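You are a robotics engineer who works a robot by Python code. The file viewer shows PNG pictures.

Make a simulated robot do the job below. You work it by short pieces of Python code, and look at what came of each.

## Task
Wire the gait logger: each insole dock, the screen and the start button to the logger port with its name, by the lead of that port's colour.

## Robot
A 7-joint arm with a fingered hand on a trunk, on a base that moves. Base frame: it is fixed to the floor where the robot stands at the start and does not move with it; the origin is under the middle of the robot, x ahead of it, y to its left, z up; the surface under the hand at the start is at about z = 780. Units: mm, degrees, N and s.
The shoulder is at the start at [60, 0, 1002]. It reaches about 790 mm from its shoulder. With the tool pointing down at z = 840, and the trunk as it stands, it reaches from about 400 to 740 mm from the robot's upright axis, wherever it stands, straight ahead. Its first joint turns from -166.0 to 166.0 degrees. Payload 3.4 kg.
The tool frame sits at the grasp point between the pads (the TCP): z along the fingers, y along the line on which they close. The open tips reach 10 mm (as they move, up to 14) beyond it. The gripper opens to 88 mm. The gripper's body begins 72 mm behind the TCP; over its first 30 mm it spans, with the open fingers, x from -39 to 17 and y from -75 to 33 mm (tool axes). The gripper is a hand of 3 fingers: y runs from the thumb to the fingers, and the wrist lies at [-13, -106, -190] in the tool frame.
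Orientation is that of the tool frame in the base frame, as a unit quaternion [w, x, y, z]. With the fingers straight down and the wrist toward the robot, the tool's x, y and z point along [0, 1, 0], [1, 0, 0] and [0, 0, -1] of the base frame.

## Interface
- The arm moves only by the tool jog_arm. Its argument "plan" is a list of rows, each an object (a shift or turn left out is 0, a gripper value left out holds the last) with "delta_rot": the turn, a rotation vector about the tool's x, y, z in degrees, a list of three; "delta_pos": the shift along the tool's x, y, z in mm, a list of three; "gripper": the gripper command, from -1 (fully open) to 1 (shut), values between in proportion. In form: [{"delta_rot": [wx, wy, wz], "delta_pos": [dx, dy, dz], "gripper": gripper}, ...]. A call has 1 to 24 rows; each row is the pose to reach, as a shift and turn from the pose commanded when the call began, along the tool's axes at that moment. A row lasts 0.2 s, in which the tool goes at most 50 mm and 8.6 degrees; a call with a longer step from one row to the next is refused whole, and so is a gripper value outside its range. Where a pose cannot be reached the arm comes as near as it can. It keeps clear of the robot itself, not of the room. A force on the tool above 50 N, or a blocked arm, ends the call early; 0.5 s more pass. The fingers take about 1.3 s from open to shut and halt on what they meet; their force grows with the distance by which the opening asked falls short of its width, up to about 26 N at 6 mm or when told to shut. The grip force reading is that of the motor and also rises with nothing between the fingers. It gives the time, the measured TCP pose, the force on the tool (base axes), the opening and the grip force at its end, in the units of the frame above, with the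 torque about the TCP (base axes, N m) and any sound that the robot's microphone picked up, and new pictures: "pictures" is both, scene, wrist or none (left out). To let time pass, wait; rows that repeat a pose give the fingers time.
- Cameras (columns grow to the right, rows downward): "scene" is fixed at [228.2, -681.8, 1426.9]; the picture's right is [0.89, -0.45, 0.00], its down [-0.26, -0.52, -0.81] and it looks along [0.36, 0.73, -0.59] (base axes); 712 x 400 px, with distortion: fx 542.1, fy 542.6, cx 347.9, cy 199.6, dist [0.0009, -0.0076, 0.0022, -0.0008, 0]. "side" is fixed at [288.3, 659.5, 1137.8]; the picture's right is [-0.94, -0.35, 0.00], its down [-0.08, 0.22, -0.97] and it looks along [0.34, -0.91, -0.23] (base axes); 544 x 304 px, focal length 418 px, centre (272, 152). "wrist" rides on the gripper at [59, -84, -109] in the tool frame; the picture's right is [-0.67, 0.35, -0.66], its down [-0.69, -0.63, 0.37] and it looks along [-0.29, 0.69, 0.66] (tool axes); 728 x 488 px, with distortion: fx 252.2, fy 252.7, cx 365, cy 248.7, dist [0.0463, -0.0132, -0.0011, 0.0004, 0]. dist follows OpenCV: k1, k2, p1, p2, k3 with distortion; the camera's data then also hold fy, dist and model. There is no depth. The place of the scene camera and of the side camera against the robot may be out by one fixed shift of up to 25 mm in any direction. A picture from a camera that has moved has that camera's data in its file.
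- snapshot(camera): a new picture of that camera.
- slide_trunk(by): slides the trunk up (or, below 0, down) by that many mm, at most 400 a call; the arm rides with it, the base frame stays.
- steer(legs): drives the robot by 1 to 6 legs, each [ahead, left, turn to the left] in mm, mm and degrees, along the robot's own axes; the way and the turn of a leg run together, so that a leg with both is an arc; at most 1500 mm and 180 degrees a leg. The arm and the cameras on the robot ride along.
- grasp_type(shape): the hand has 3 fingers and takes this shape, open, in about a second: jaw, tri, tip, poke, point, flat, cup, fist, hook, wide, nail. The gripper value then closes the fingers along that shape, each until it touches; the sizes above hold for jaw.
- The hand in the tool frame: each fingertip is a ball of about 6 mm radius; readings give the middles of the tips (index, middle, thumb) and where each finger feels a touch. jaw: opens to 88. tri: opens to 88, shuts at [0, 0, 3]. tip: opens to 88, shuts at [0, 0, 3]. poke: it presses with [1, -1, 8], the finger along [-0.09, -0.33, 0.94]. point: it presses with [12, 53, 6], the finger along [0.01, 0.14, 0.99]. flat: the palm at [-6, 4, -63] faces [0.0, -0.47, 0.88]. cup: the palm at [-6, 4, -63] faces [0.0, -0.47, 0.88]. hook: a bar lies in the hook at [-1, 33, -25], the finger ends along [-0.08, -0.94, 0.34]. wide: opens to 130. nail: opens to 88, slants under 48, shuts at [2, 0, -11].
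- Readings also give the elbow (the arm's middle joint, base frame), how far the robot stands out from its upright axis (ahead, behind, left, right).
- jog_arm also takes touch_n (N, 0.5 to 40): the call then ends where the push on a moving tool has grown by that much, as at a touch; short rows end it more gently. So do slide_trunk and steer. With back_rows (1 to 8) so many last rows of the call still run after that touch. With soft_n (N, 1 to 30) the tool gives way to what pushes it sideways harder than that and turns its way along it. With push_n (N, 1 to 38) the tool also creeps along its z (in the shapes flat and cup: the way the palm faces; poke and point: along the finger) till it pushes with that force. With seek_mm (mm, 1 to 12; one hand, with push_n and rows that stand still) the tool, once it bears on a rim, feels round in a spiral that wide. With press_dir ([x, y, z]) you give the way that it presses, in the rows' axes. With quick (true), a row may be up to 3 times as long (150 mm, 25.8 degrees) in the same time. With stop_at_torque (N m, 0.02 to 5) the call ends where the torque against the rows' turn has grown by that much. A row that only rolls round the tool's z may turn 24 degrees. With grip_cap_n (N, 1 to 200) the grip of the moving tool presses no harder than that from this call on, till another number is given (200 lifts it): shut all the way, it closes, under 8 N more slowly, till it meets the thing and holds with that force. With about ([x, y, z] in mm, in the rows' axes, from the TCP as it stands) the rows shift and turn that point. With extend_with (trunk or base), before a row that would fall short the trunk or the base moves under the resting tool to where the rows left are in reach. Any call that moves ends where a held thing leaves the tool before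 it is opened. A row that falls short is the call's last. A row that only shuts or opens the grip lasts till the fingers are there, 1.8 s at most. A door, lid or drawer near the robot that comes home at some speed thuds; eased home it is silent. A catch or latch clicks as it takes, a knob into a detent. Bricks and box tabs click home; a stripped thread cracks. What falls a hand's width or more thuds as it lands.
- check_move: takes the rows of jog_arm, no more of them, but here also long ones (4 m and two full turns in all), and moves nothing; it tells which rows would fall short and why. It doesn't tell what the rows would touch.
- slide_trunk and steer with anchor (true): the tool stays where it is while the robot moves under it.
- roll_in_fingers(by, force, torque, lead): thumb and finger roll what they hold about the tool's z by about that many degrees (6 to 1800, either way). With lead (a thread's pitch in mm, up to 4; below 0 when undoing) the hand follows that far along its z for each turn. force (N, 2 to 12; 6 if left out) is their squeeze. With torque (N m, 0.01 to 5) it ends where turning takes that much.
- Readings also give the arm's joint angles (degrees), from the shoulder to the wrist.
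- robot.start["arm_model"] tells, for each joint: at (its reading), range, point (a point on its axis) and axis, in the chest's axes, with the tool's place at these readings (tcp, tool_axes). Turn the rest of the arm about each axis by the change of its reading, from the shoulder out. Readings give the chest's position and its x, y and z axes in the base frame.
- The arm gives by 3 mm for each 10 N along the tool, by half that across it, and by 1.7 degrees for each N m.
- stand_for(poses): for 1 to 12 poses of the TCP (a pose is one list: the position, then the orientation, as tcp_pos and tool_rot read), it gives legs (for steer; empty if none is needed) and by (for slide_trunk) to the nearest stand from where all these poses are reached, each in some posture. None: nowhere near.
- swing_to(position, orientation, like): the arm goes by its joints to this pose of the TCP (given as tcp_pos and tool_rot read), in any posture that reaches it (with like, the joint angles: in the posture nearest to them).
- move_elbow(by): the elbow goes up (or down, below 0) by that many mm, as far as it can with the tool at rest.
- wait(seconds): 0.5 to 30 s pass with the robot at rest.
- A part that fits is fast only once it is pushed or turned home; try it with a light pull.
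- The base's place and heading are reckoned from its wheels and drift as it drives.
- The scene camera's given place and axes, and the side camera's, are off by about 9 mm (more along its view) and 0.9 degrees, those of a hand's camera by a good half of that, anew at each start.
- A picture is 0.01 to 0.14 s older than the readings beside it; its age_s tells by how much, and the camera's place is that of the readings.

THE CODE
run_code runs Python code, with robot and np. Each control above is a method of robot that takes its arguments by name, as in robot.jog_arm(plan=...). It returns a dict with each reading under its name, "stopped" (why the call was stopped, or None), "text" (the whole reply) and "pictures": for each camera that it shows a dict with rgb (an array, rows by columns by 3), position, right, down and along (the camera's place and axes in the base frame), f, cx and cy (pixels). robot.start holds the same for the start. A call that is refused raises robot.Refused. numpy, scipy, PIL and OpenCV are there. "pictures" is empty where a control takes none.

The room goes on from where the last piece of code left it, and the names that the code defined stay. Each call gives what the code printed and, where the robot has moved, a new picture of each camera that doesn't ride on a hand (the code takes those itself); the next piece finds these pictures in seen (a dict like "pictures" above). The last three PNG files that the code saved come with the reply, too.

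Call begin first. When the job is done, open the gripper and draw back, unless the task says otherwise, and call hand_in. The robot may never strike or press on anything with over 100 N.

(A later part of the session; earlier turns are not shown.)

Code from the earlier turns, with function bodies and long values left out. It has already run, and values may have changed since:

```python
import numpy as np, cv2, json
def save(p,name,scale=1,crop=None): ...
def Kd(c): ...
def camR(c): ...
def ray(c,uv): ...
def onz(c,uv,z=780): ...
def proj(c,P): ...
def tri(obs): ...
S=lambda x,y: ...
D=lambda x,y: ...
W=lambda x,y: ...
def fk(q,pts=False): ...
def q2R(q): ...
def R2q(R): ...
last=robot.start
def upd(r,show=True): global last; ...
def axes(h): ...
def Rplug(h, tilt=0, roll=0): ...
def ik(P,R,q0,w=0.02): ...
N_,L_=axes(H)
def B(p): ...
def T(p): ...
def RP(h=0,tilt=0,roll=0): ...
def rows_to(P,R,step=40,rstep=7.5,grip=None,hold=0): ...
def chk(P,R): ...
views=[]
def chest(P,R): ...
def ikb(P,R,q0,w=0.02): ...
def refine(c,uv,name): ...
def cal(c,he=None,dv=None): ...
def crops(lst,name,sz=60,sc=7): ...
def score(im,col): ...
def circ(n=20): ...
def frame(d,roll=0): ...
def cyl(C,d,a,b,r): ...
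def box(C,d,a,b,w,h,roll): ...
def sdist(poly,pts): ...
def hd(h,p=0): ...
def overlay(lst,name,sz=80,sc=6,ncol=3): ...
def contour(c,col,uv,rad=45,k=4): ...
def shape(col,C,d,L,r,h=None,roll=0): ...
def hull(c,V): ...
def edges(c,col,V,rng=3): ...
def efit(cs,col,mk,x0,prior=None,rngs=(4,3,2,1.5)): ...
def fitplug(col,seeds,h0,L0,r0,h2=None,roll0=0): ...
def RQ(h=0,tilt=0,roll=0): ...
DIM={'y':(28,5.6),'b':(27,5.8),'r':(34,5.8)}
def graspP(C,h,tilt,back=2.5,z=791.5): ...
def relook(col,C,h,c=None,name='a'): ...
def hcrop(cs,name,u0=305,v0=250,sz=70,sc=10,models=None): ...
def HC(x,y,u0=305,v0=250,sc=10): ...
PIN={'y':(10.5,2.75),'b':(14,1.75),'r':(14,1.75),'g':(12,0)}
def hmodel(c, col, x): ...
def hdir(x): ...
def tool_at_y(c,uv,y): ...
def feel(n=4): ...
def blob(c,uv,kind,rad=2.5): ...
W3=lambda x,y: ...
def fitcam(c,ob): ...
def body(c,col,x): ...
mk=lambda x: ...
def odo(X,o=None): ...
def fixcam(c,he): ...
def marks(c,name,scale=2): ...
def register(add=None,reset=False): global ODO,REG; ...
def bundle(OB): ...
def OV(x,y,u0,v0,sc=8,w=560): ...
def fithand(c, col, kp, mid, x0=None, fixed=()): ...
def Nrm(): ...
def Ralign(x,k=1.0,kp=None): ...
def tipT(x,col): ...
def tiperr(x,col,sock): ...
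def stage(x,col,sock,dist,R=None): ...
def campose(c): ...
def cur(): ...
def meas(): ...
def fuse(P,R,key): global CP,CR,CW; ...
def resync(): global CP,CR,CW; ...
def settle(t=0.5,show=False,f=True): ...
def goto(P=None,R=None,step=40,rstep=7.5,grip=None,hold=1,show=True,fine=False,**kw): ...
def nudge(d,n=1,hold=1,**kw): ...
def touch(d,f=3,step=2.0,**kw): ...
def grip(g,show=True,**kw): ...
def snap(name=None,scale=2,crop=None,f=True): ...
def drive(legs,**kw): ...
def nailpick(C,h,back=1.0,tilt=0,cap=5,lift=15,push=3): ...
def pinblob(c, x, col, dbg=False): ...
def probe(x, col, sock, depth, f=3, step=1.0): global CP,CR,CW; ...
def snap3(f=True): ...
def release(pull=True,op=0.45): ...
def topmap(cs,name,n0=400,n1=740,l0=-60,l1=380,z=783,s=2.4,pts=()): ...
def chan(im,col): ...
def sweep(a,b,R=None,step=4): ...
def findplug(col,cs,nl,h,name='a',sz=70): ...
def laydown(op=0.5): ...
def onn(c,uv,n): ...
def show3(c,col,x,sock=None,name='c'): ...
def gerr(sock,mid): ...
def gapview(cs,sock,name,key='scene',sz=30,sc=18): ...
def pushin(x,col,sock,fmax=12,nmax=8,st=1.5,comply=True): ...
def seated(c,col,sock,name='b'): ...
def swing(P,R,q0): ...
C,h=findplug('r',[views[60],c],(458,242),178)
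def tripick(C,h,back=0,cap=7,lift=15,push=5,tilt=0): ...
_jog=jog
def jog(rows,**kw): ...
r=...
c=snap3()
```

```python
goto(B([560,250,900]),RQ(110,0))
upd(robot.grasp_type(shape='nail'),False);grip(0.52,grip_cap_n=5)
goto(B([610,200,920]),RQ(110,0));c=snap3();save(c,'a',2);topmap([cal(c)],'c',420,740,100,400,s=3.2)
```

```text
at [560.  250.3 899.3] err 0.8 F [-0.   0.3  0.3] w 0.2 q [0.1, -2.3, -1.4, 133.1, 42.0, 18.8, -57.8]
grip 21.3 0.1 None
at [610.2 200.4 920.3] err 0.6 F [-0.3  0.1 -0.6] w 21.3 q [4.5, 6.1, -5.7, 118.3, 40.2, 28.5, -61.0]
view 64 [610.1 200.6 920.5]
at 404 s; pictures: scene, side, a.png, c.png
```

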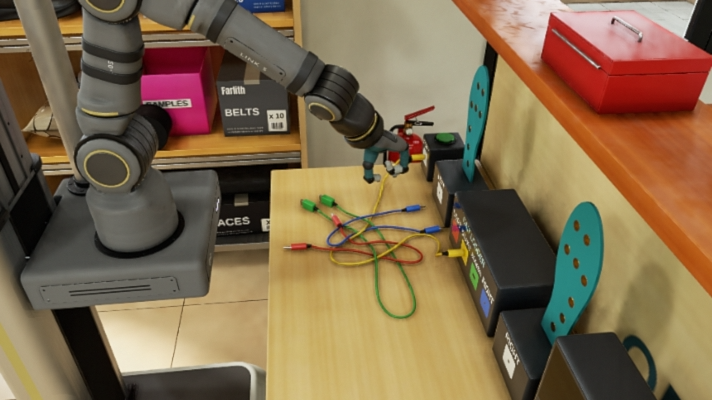

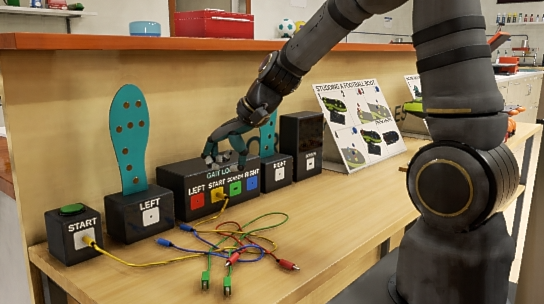

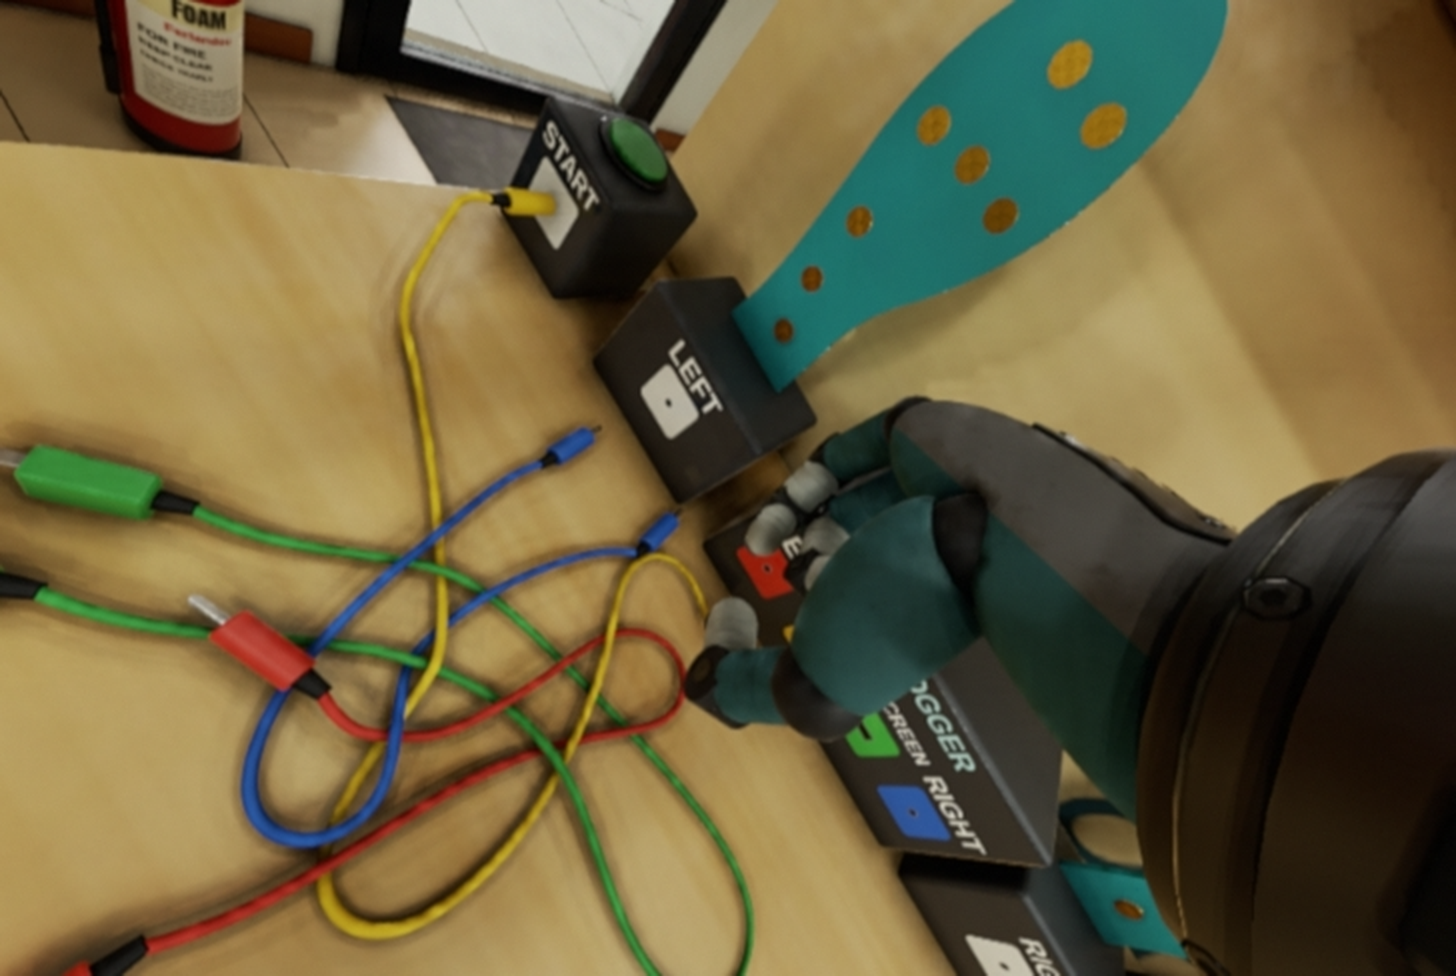

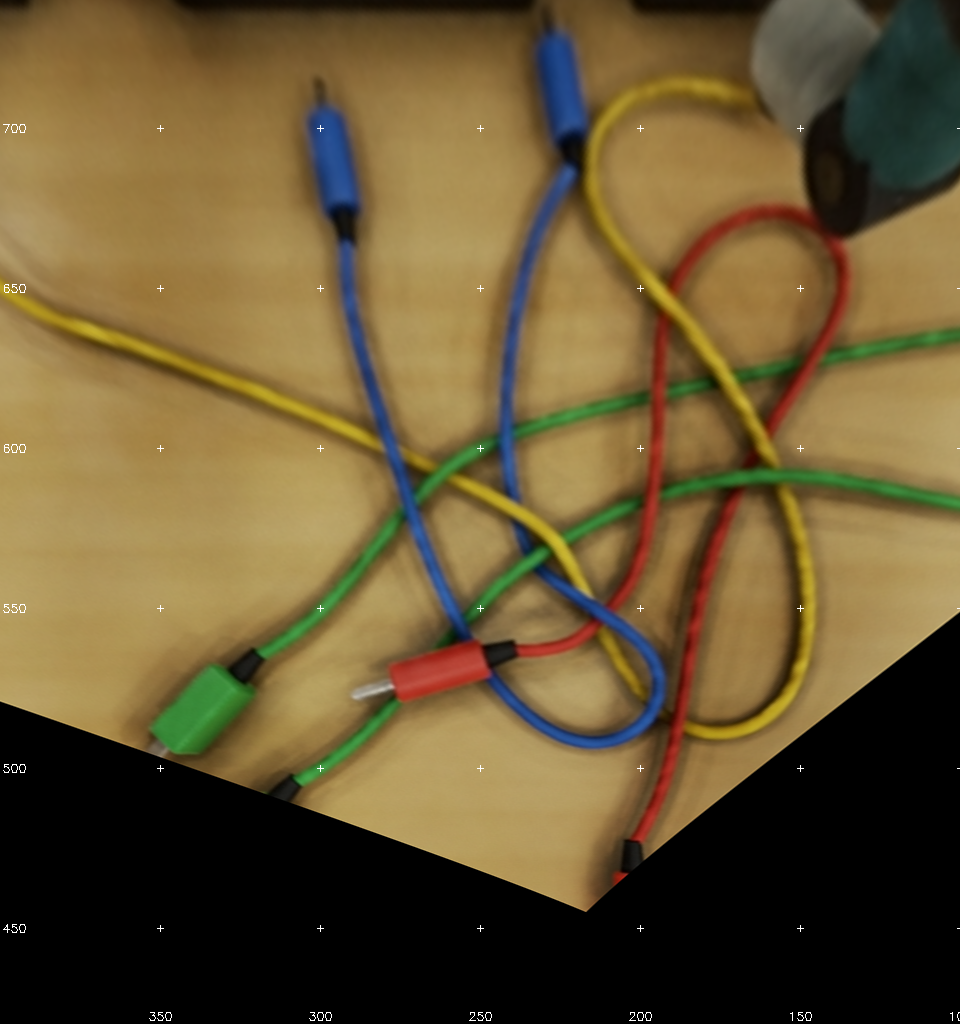

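```python
def find3(col,cs,X0,h,p=0,name='a',sz=80):
    L,r=DIM[col][:2];cs=[cal(c) for c in cs];C=B(X0)
    mk=lambda x:shape(col,x[:3],hd(x[3],x[4]),L,r)
    x,m=efit(cs,col,mk,[*C,h,p],rngs=(8,6,4,3,2,1.5));print('plug',T(x[:3]),x[3:],round(m,2))
    overlay([(c,[mk(x),x[:3]+hd(x[3],x[4])*(L/2+PIN[col][0])],x[:3]) for c in cs],name,sz,560//sz);return x[:3],x[3],x[4]
DIM['r']=(28,5.8)
goto(B([570,250,860]),RQ(70,0));c=snap3()
X,e=tri([(cal(views[63]),W(648,597)),(cal(views[64]),W(262,650))]);print(T(X),e)
C,h,p=find3('r',[views[63],views[64],c],T(X),100)
```

```text
at [569.7 250.3 860.1] err 0.5 F [-0.1  0.5 -0.2] w 21.3 q [-31.5, 5.5, -19.4, 133.1, -61.8, 19.8, 88.2]
view 65 [569.7 250.2 860.1]
[528.9 261.1 794.5] [0.7, 0.6]
plug [529.9 261.3 792.5] [106.4  -1.2] 0.28
at 406 s; pictures: scene, side, a.png
```

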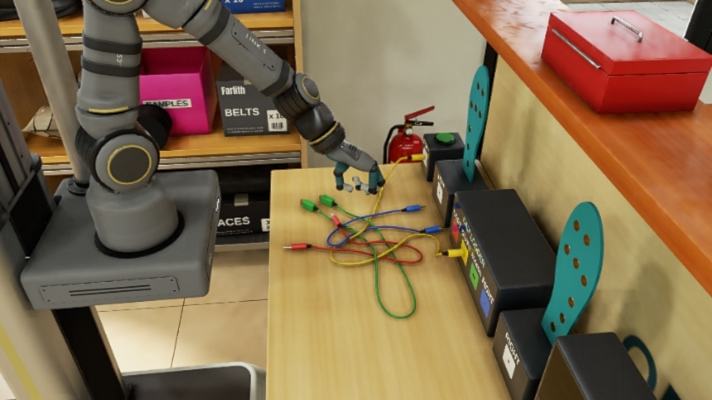

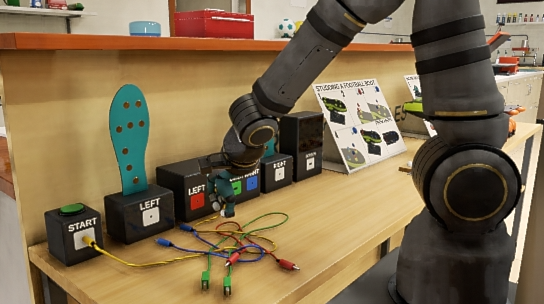

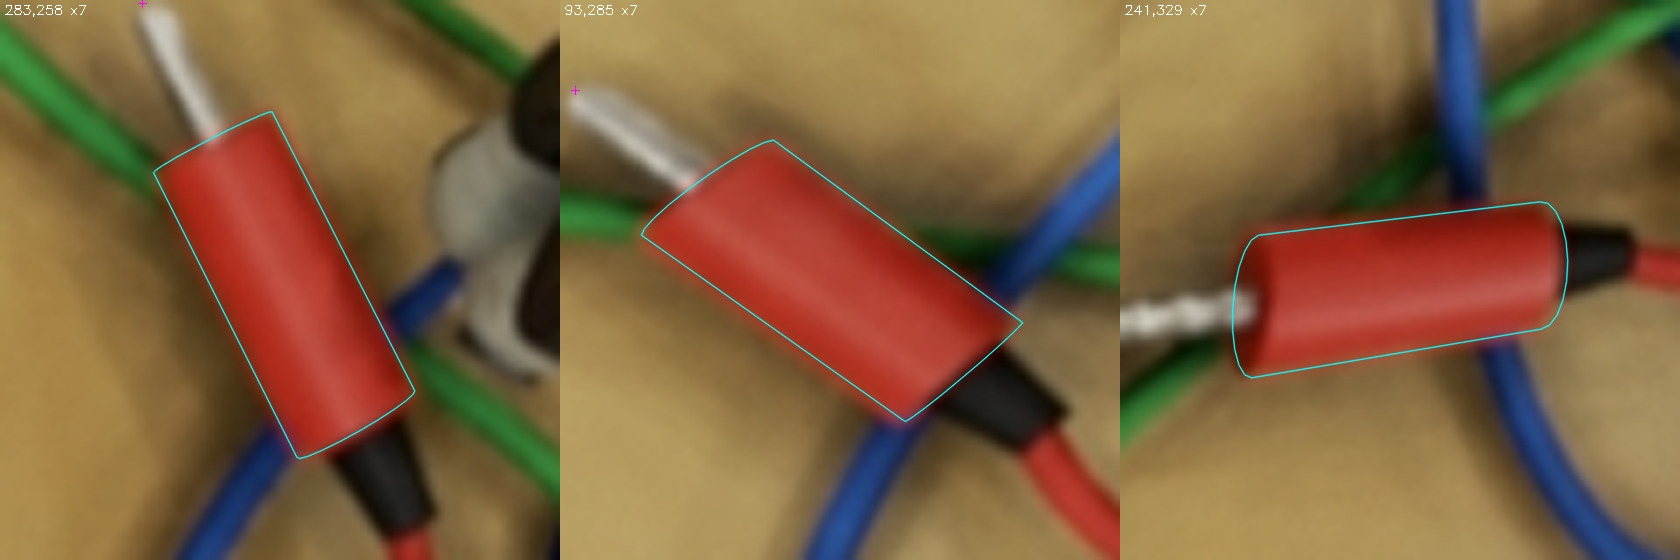

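```python
def airpick(C,h,back=0,tilt=0,cap=8,lift=15,dz=0):
    R=RQ(h,tilt);P=np.array(C)+[0,0,dz]-hd(h)*back-R@np.array([2,0,-11.])
    goto(P+[0,0,25],R,step=20,fine=True);goto(P,R,step=5);print(last.get('touch'))
    jog([{'gripper':1}]*2,grip_cap_n=cap);print(last['fingertips'],last.get('touch'),last['gripper_width'])
    r=goto(cur()[0]+[0,0,lift],step=6);print(last['fingertips'],last.get('touch'));return r
r=airpick(C,h,back=-2,dz=0.3)
c=snap3();save(c,'a',2)
```

```text
at [530.1 261.3 807.2] err 0.5 F [ 0.3  0.1 -0.3] w 21.3 q [-68.0, 21.6, -67.7, 143.1, -66.3, -26.8, 64.9]
at [529.5 261.2 782.2] err 0.6 F [0.4 0.1 0.2] w 21.3 q [-64.6, 31.1, -63.3, 143.2, -57.0, -34.4, 60.8]
None
[[3.5, 7.6, -10.4], [-6.9, -3.3, -44.0], [2.3, -11.9, -12.8]] [[2.8, 3.5, -11.1], None, [2.8, -7.2, -12.0]] 7.7
at [529.3 261.2 797. ] err 0.3 F [-0.1 -0.  -0.4] w 7.0 q [-66.9, 25.8, -65.9, 143.5, -61.6, -30.2, 62.7]
[[3.5, 7.6, -10.4], [-7.5, -2.0, -48.4], [0.9, -11.4, -12.0]] [[2.9, 5.2, -10.7], None, [1.8, -7.0, -11.6]]
view 66 [529.1 261.1 796.9]
at 415 s; pictures: scene, side, a.png
```

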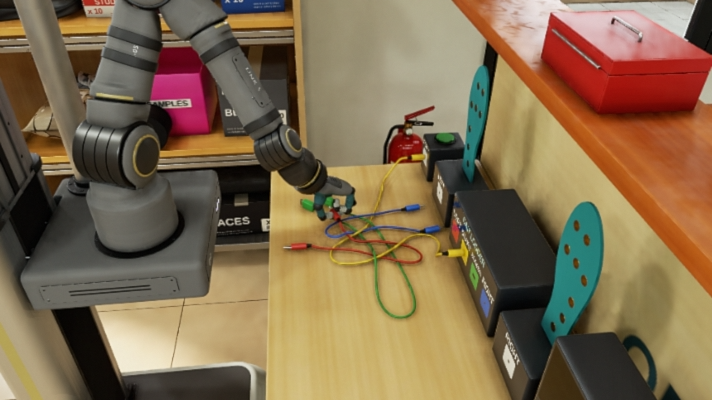

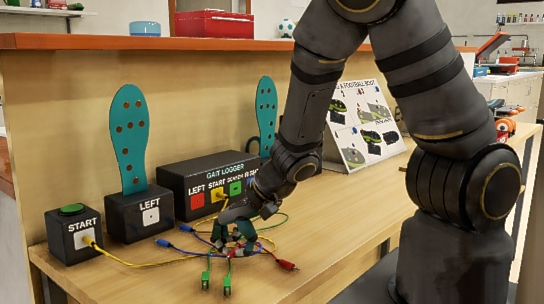

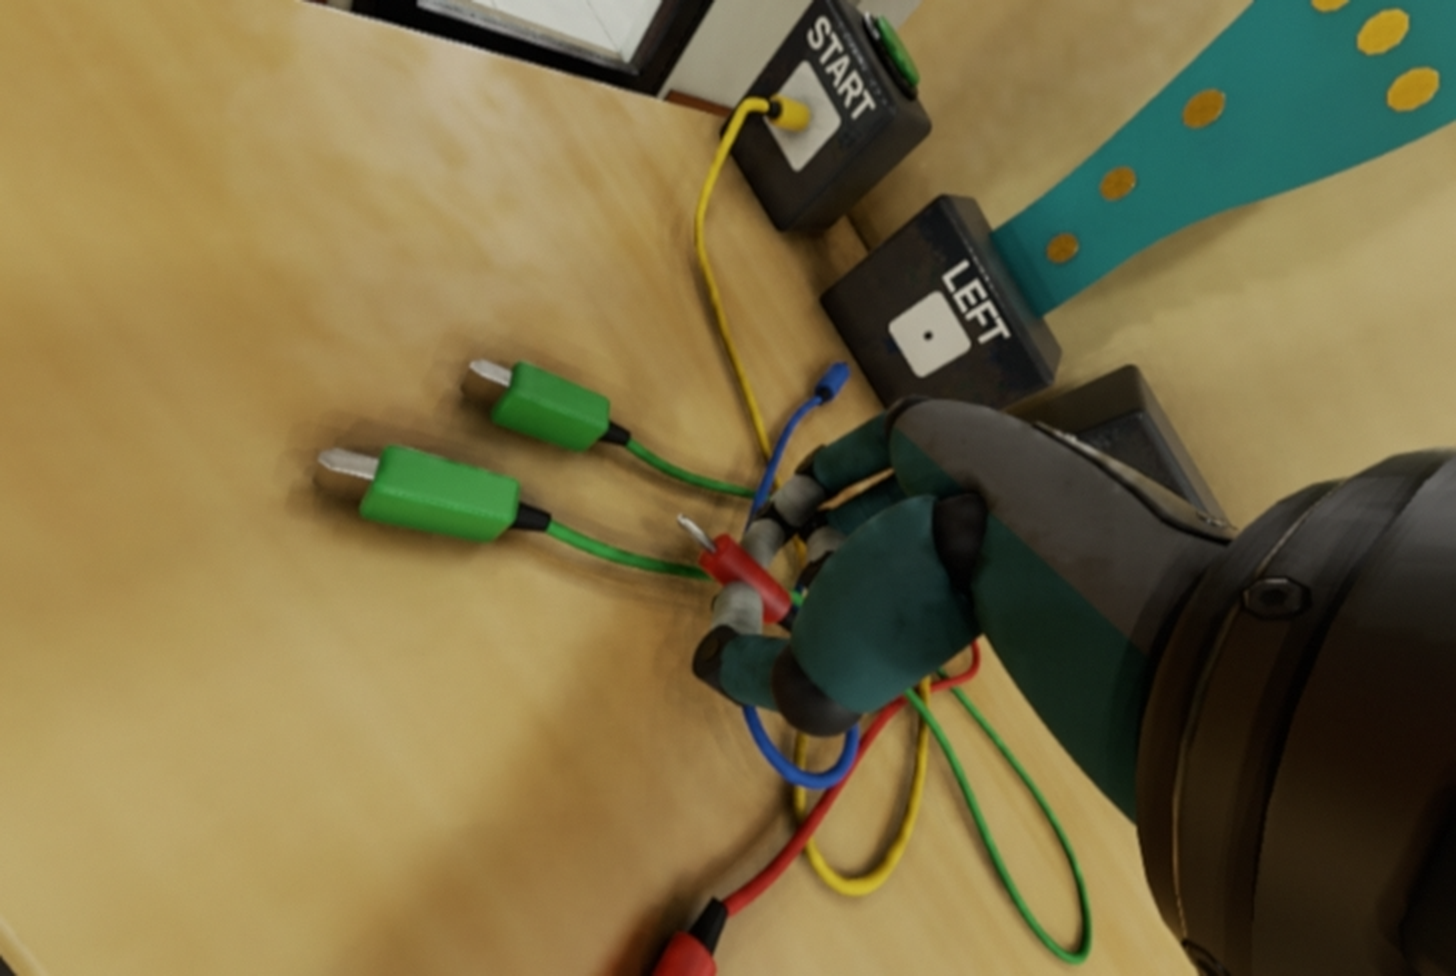

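```python
r=goto(B([575,265,797]),RQ(75,0),step=8,rstep=5,hold=0)
if not r['stopped']: r=goto(B([632,266,795]),RQ(15,0),step=8,rstep=6)
print(last.get('touch'))
if not r['stopped']:
    touch([0,0,-17],1.5,1.0);grip(0.55);nudge([0,0,40],4);settle()
    goto(B([640,270,860]),RQ(60,0));goto(B([620,220,920]),RQ(110,0))
c=snap3();save(c,'a',2);topmap([cal(c)],'c',420,740,100,400,s=3.2)
```

```text
at [575.2 265.4 796.3] err 0.9 F [ 0.1 -0.  -0.2] w 7.0 q [-64.9, 29.4, -53.8, 132.6, -45.4, -3.2, 82.9]
at [631.7 266.2 794.6] err 0.5 F [-0.2 -0.2  0.1] w 7.0 q [-48.8, 46.4, -36.7, 95.4, -14.7, 49.5, 105.8]
[[2.4, 4.7, -11.4], None, [1.4, -7.0, -12.3]]
touch [632.2 265.  776.9] F [1.  0.4 1.1] stop None
grip 20.2 0.0 None
at [640.7 270.  860.6] err 0.9 F [-0.  -0.1 -0.2] w 20.2 q [-47.0, 24.1, -35.7, 112.4, -31.5, 24.7, 73.3]
at [619.7 219.5 920. ] err 0.6 F [0.1 0.2 0.3] w 20.2 q [19.0, 7.6, 12.6, 117.0, 34.3, 25.9, -53.7]
view 67 [619.4 219.4 920.4]
at 437 s; pictures: scene, side, a.png, c.png
```

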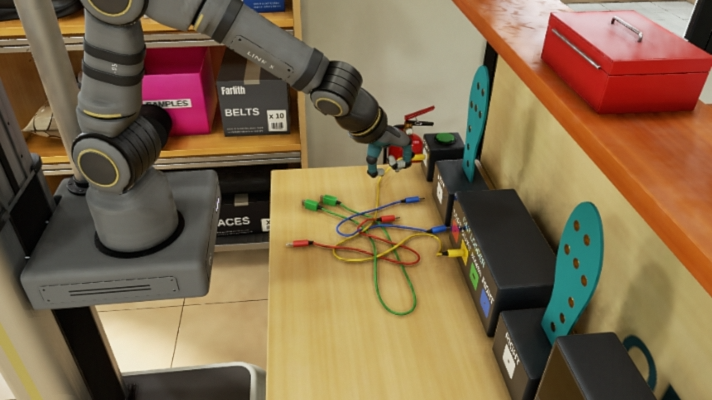

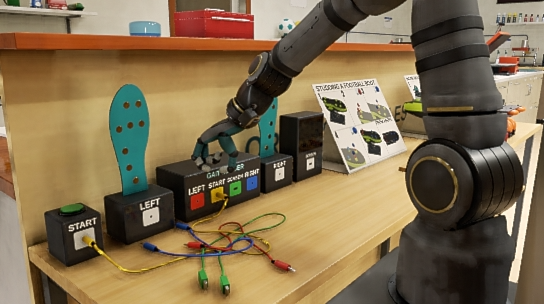

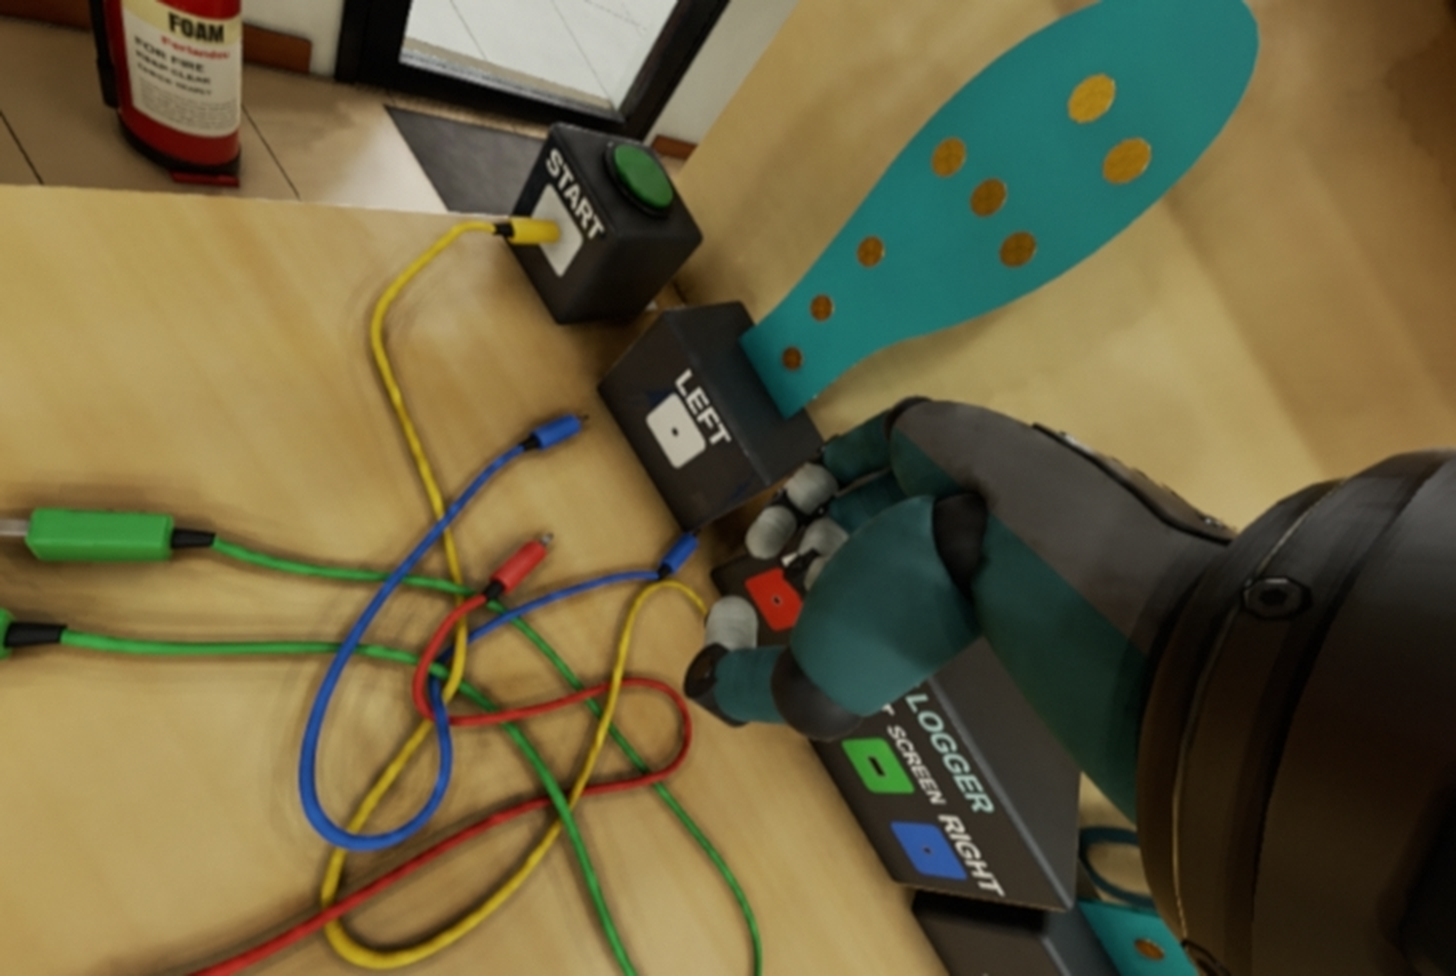

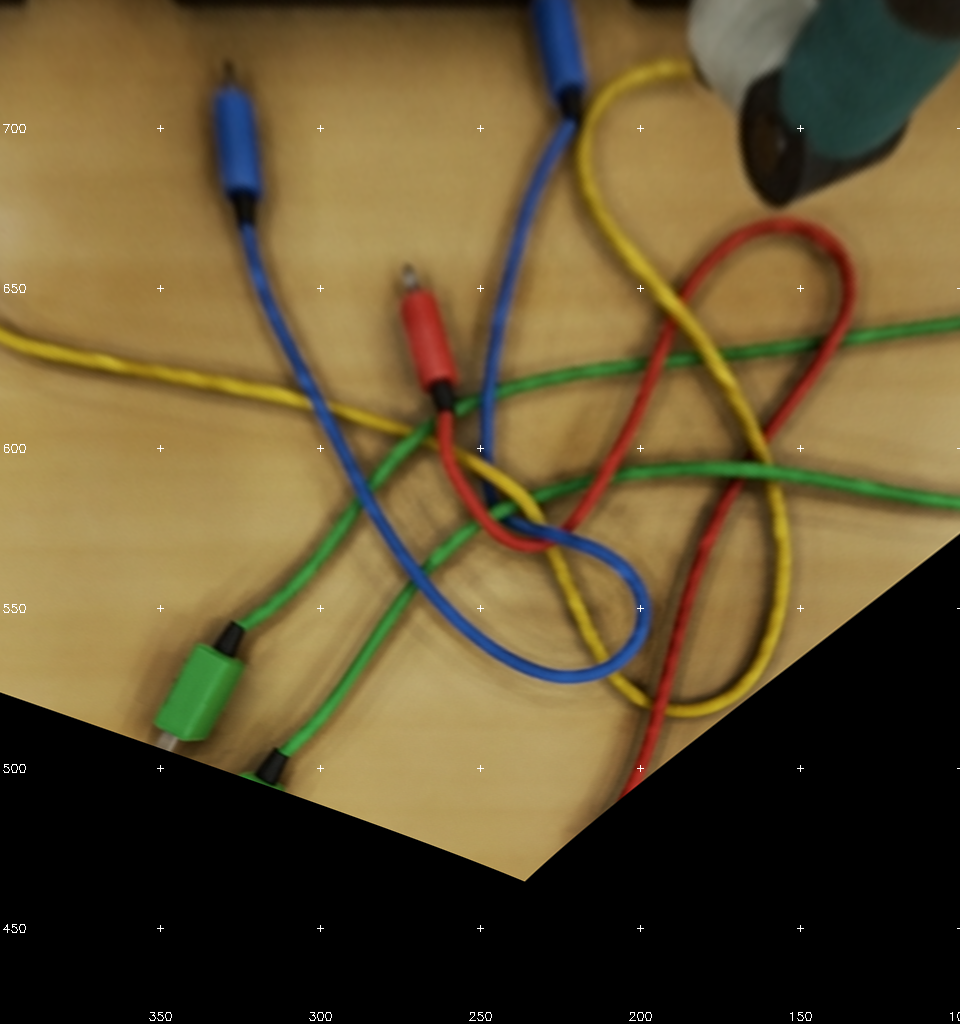

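```python
DIM['b']=(28,5.8)
goto(B([650,325,850]),RP(-50,0));c=snap()
C,h=findplug('b',[views[67],c],(693,326),5)
goto(C+[0,0,30]-N_*5,RQ(h+180,-8),step=20)
nailpick(C,h+180,back=-3,tilt=-8,lift=15,cap=6);grip(1,grip_cap_n=14);feel(2)
c=snap3();save(c,'b',2)
```

```text
at [649.3 325.2 849.8] err 0.7 F [ 0.   0.1 -0.4] w 20.2 q [12.3, 26.7, 20.6, 107.1, 34.6, 20.5, -65.6]
view 68 [649.3 325.3 849.7]
plug [696.4 325.  786.4] 6.2 0.32
at [692.  324.8 816.1] err 0.7 F [-0.1 -0.5  0. ] w 20.2 q [17.2, 55.3, 29.5, 69.9, 16.8, 56.5, -107.7]
at [697.4 325.1 783.2] err 0.6 F [ 0.1 -0.2  0.1] w 20.2 q [16.3, 60.1, 28.9, 67.6, 16.1, 54.5, -109.3]
touch [698.3 324.8 775.7] F [ 0.2 -0.2  1.7] stop stopped in row 10: the force on the tool changed by as much 
[698.1 324.3 775.9] [[2.5, 16.3, -11.4], [-7.2, -3.6, -38.8], [1.4, -16.3, -11.6]] [[4.4, 12.5, -4.9], None, None]
[697.8 324.7 775.3] [[2.5, 8.6, -11.1], [-7.2, -3.2, -47.0], [1.4, -13.0, -11.6]] [[4.1, 7.2, -8.0], None, [2.1, -6.8, -12.4]] 8.9
at [697.7 325.  789.7] err 0.7 F [-0.5 -0.2 -0.1] w 7.3 q [16.7, 59.2, 29.2, 68.1, 16.1, 54.8, -109.0]
[[3.3, 9.3, -9.9], [-6.2, -1.9, -48.7], [1.4, -13.0, -11.6]] [[2.5, 5.0, -11.5], None, [2.1, -7.0, -11.9]]
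grip 6.2 13.5 None
tips [[6.0, 7.6, -10.8], [-7.6, -2.2, -50.6], [1.6, -10.7, -12.1]] touch [[4.7, 4.6, -9.9], [nan, nan, nan], [3.0, -7.0, -11.0]] w 5.9 gf 13.6
view 69 [698.  325.3 789.4]
at 452 s; pictures: scene, side, a.png, b.png
```

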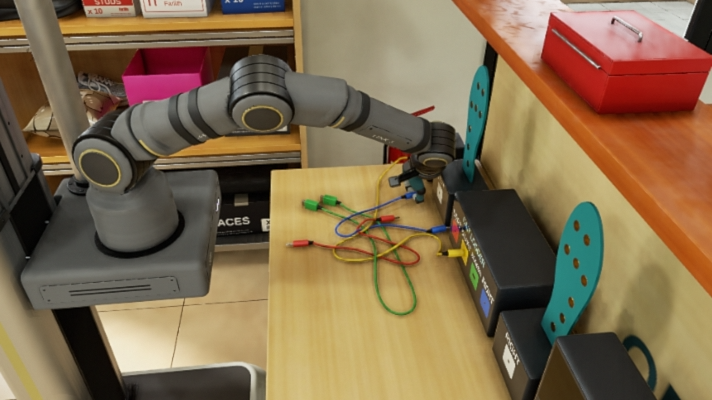

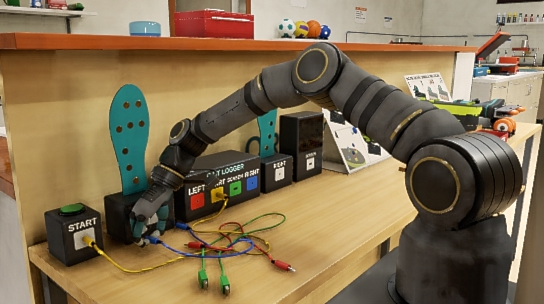

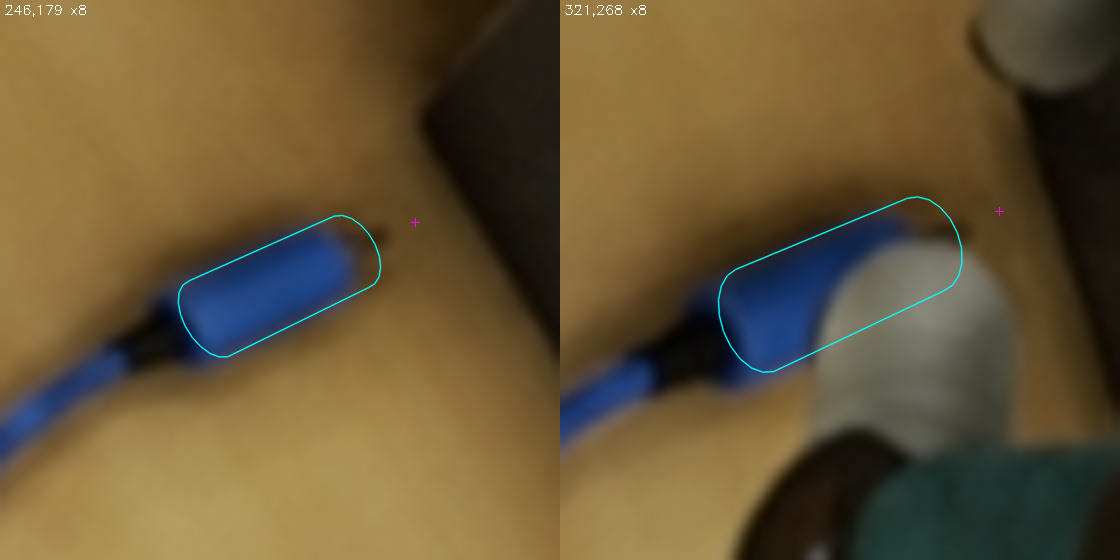

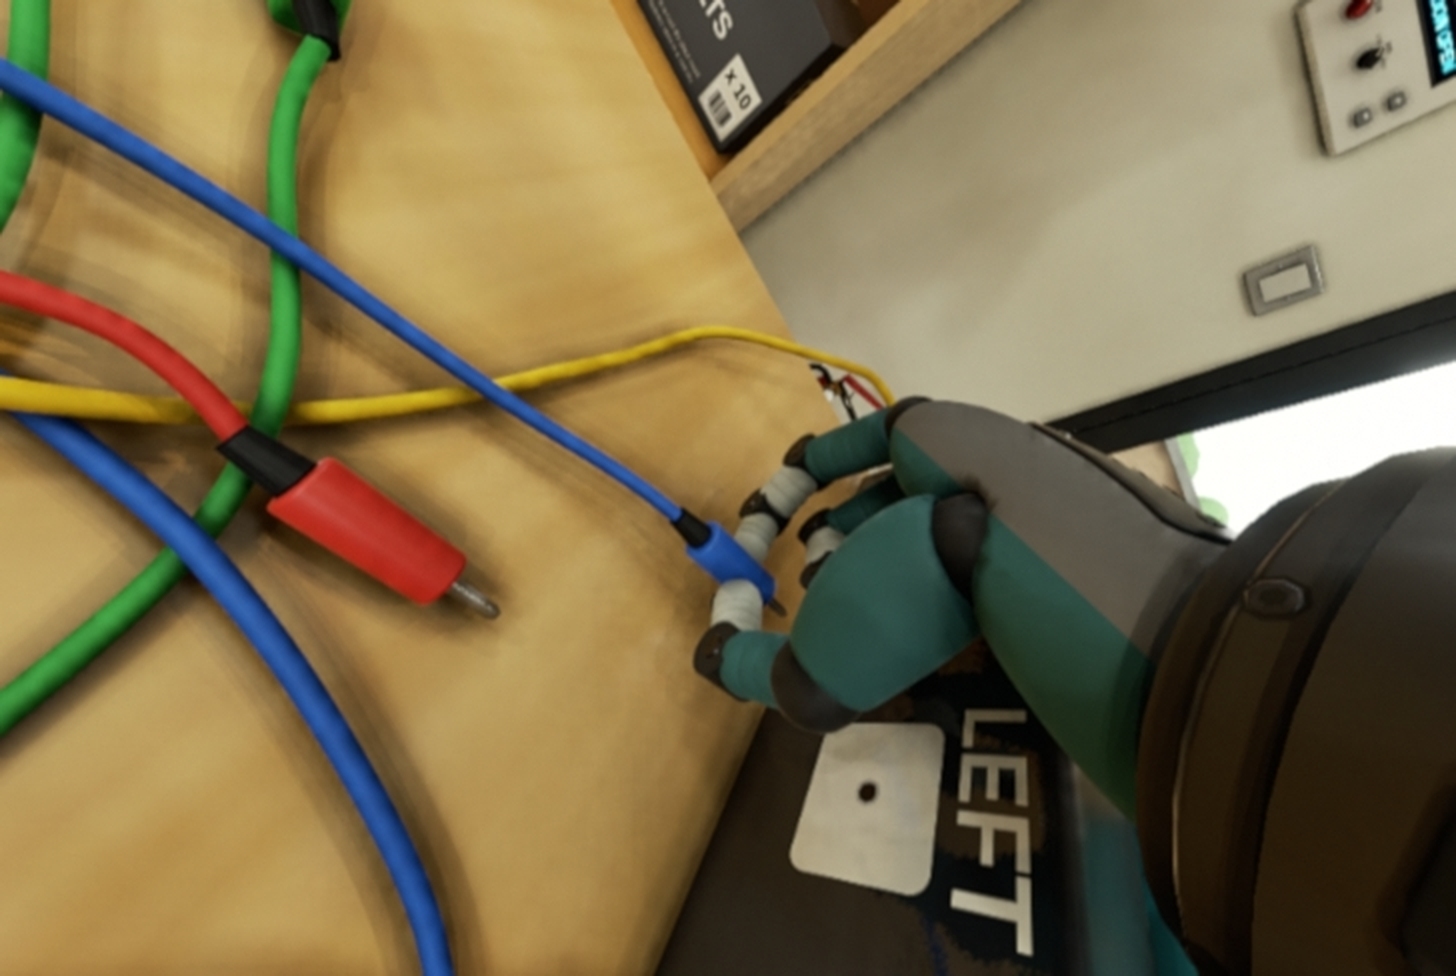

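```python
def pile(name='a',crop=(270,150,520,400),sc=4):
    save(robot.snapshot(camera='scene')['pictures']['scene'],name,sc,crop)
r=goto(B([640,310,840]),RP(-20,0),step=10,rstep=4,hold=0)
if not r['stopped']: r=goto(B([600,200,860]),RP(-80,0),step=12,rstep=5,hold=0)
pile('a')
if not r['stopped']: r=goto(B([560,50,830]),RP(-100,0),step=12,rstep=5,hold=0)
print(last.get('touch'));c=snap3();save(c,'b',2);save(c['side'],'c',4,(100,160,340,304))
```

```text
at [640.3 309.4 840.6] err 0.9 F [ 0.1 -0.2 -0.4] w 6.4 q [24.3, 36.7, 29.5, 96.2, 27.1, 41.5, -90.8]
at [599.7 199.8 860.1] err 0.4 F [-0.2 -0.1 -0.1] w 6.4 q [27.5, 10.6, 20.8, 127.0, 43.0, 10.0, -58.2]
at [559.3  50.1 829.3] err 1.0 F [-0.3  0.1 -0.2] w 6.4 q [63.7, 17.0, 35.5, 129.5, 65.3, 3.6, -86.5]
[[4.7, 5.0, -11.2], None, [4.5, -6.9, -11.1]]
view 70 [559.   50.4 829. ]
at 463 s; pictures: scene, side, a.png, b.png, c.png
```

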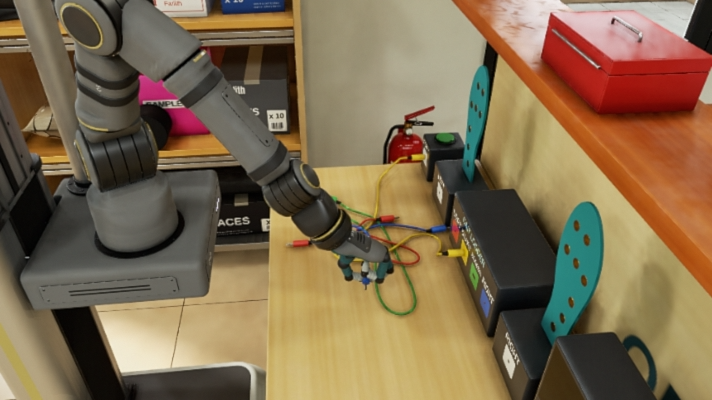

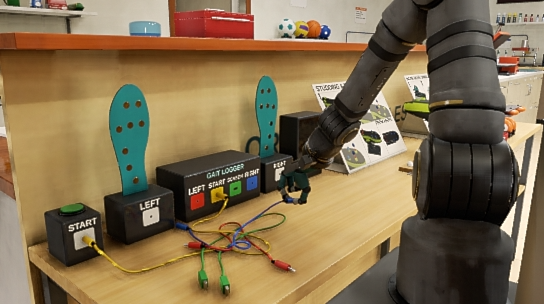

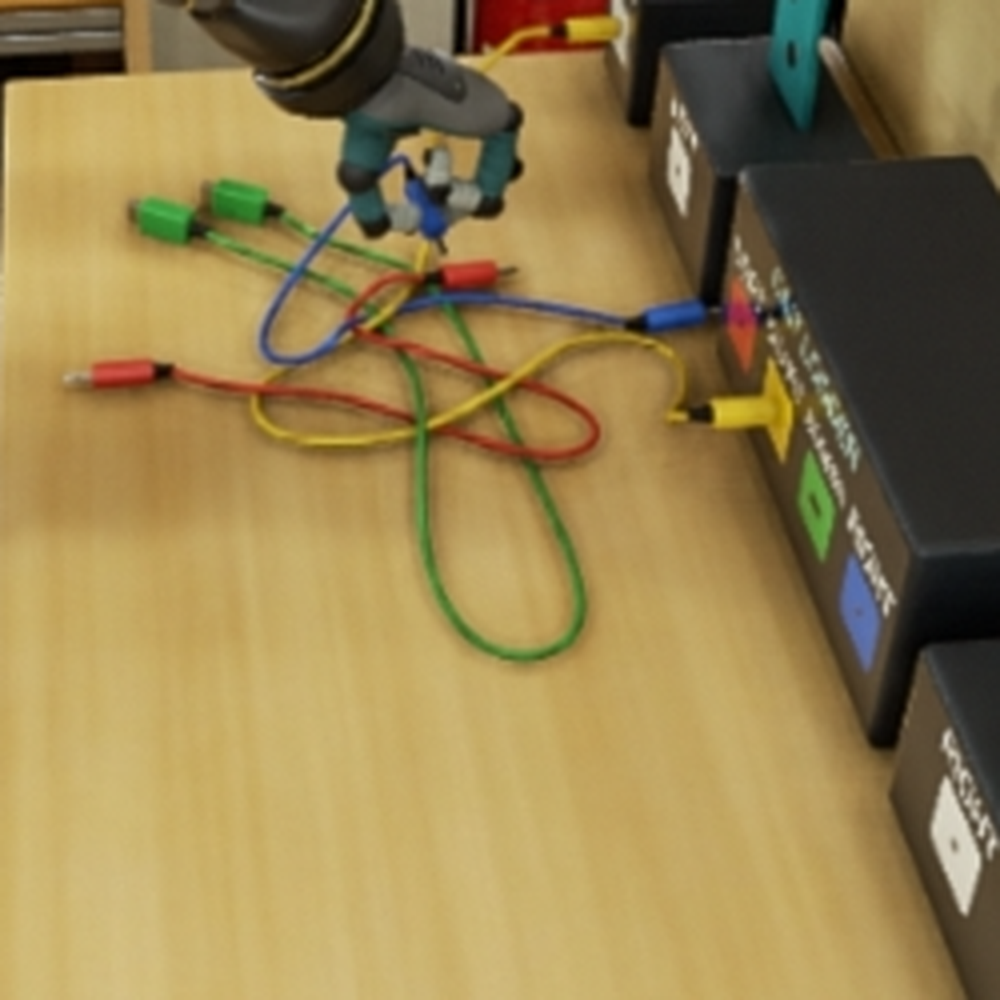

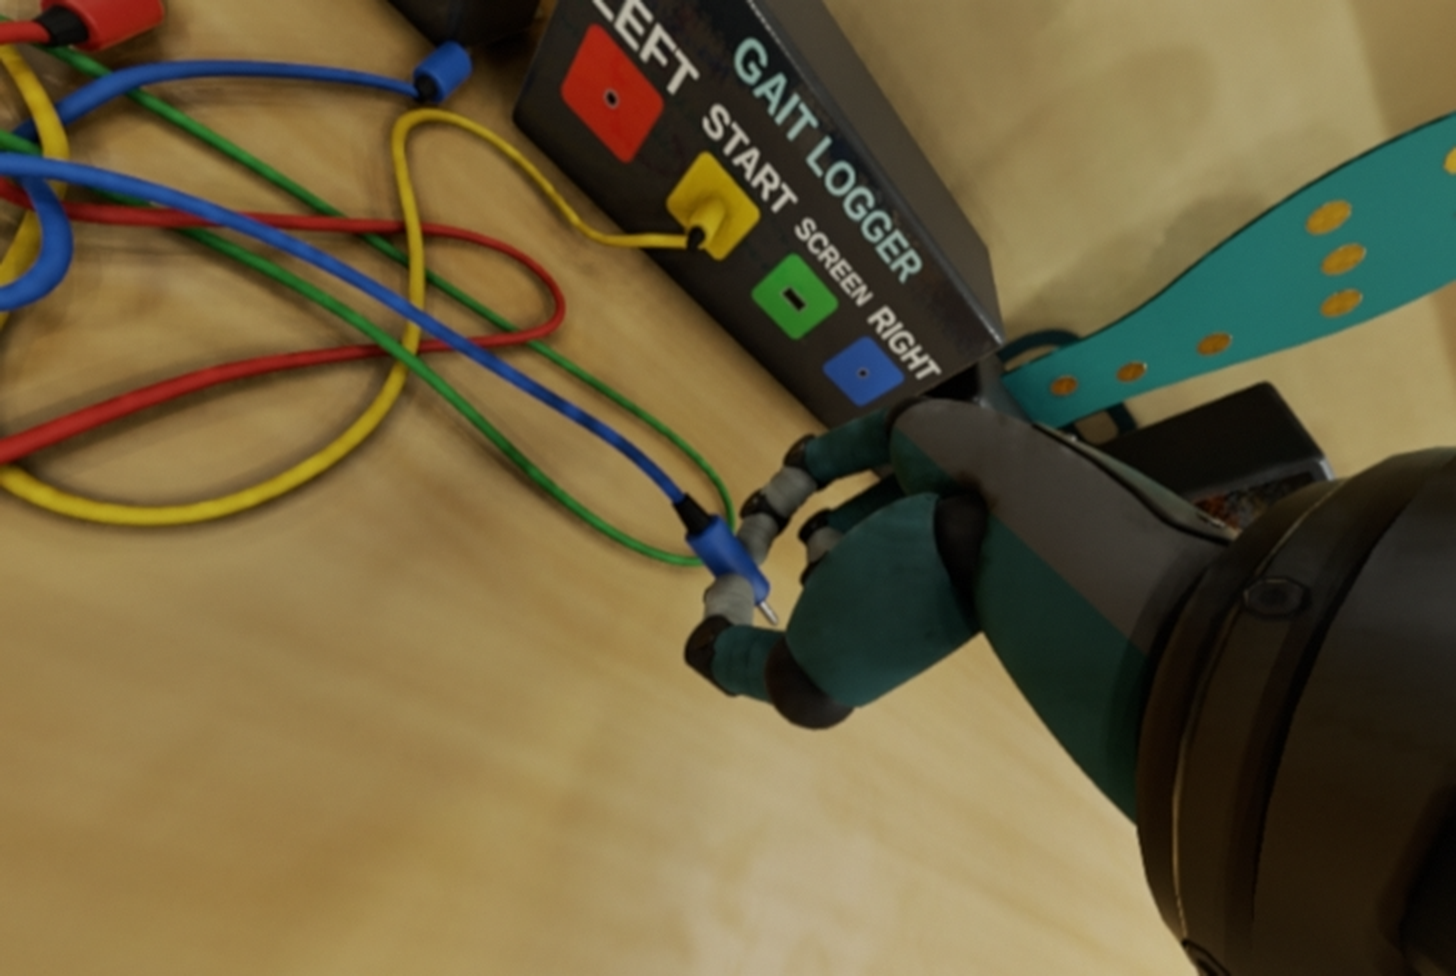

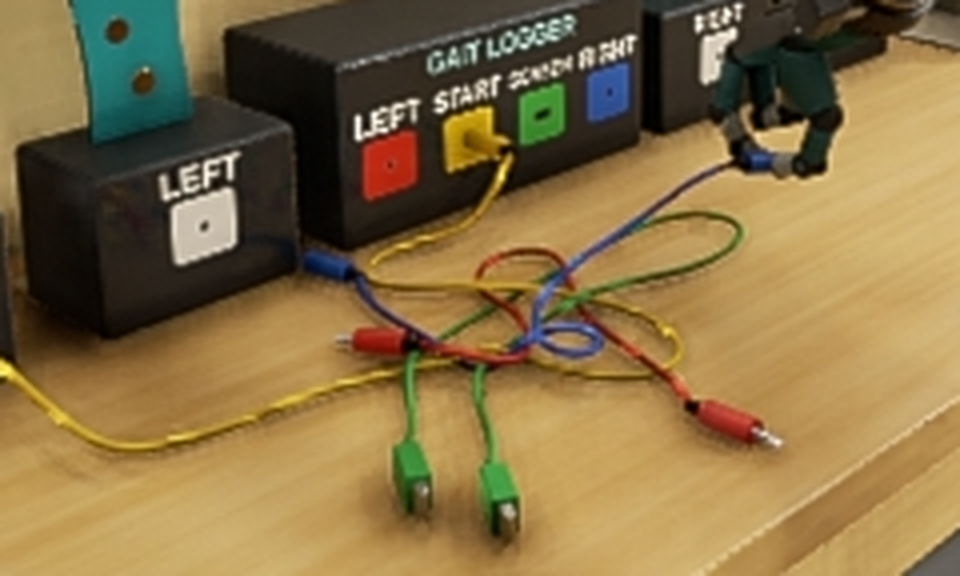

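```python
def sidepile(name): save(robot.snapshot(camera='side')['pictures']['side'],name,5,(130,170,350,304))
r=goto(B([545,-10,850]),RP(-100,0),step=6,hold=0);sidepile('a')
if not r['stopped']: r=goto(B([535,-80,840]),RP(-100,0),step=6,hold=0)
sidepile('b');pile('c')
```

```text
at [545.6 -10.2 850.4] err 0.8 F [ 0.4  0.2 -0.5] w 5.9 q [58.8, 15.4, 20.0, 122.7, 50.8, 16.1, -76.7]
at [534.8 -79.4 840.1] err 0.6 F [-0.1  0.6 -0.3] w 6.3 q [64.0, 23.7, 16.5, 112.9, 48.0, 21.9, -81.9]
at 470 s; pictures: scene, side, a.png, b.png, c.png
```

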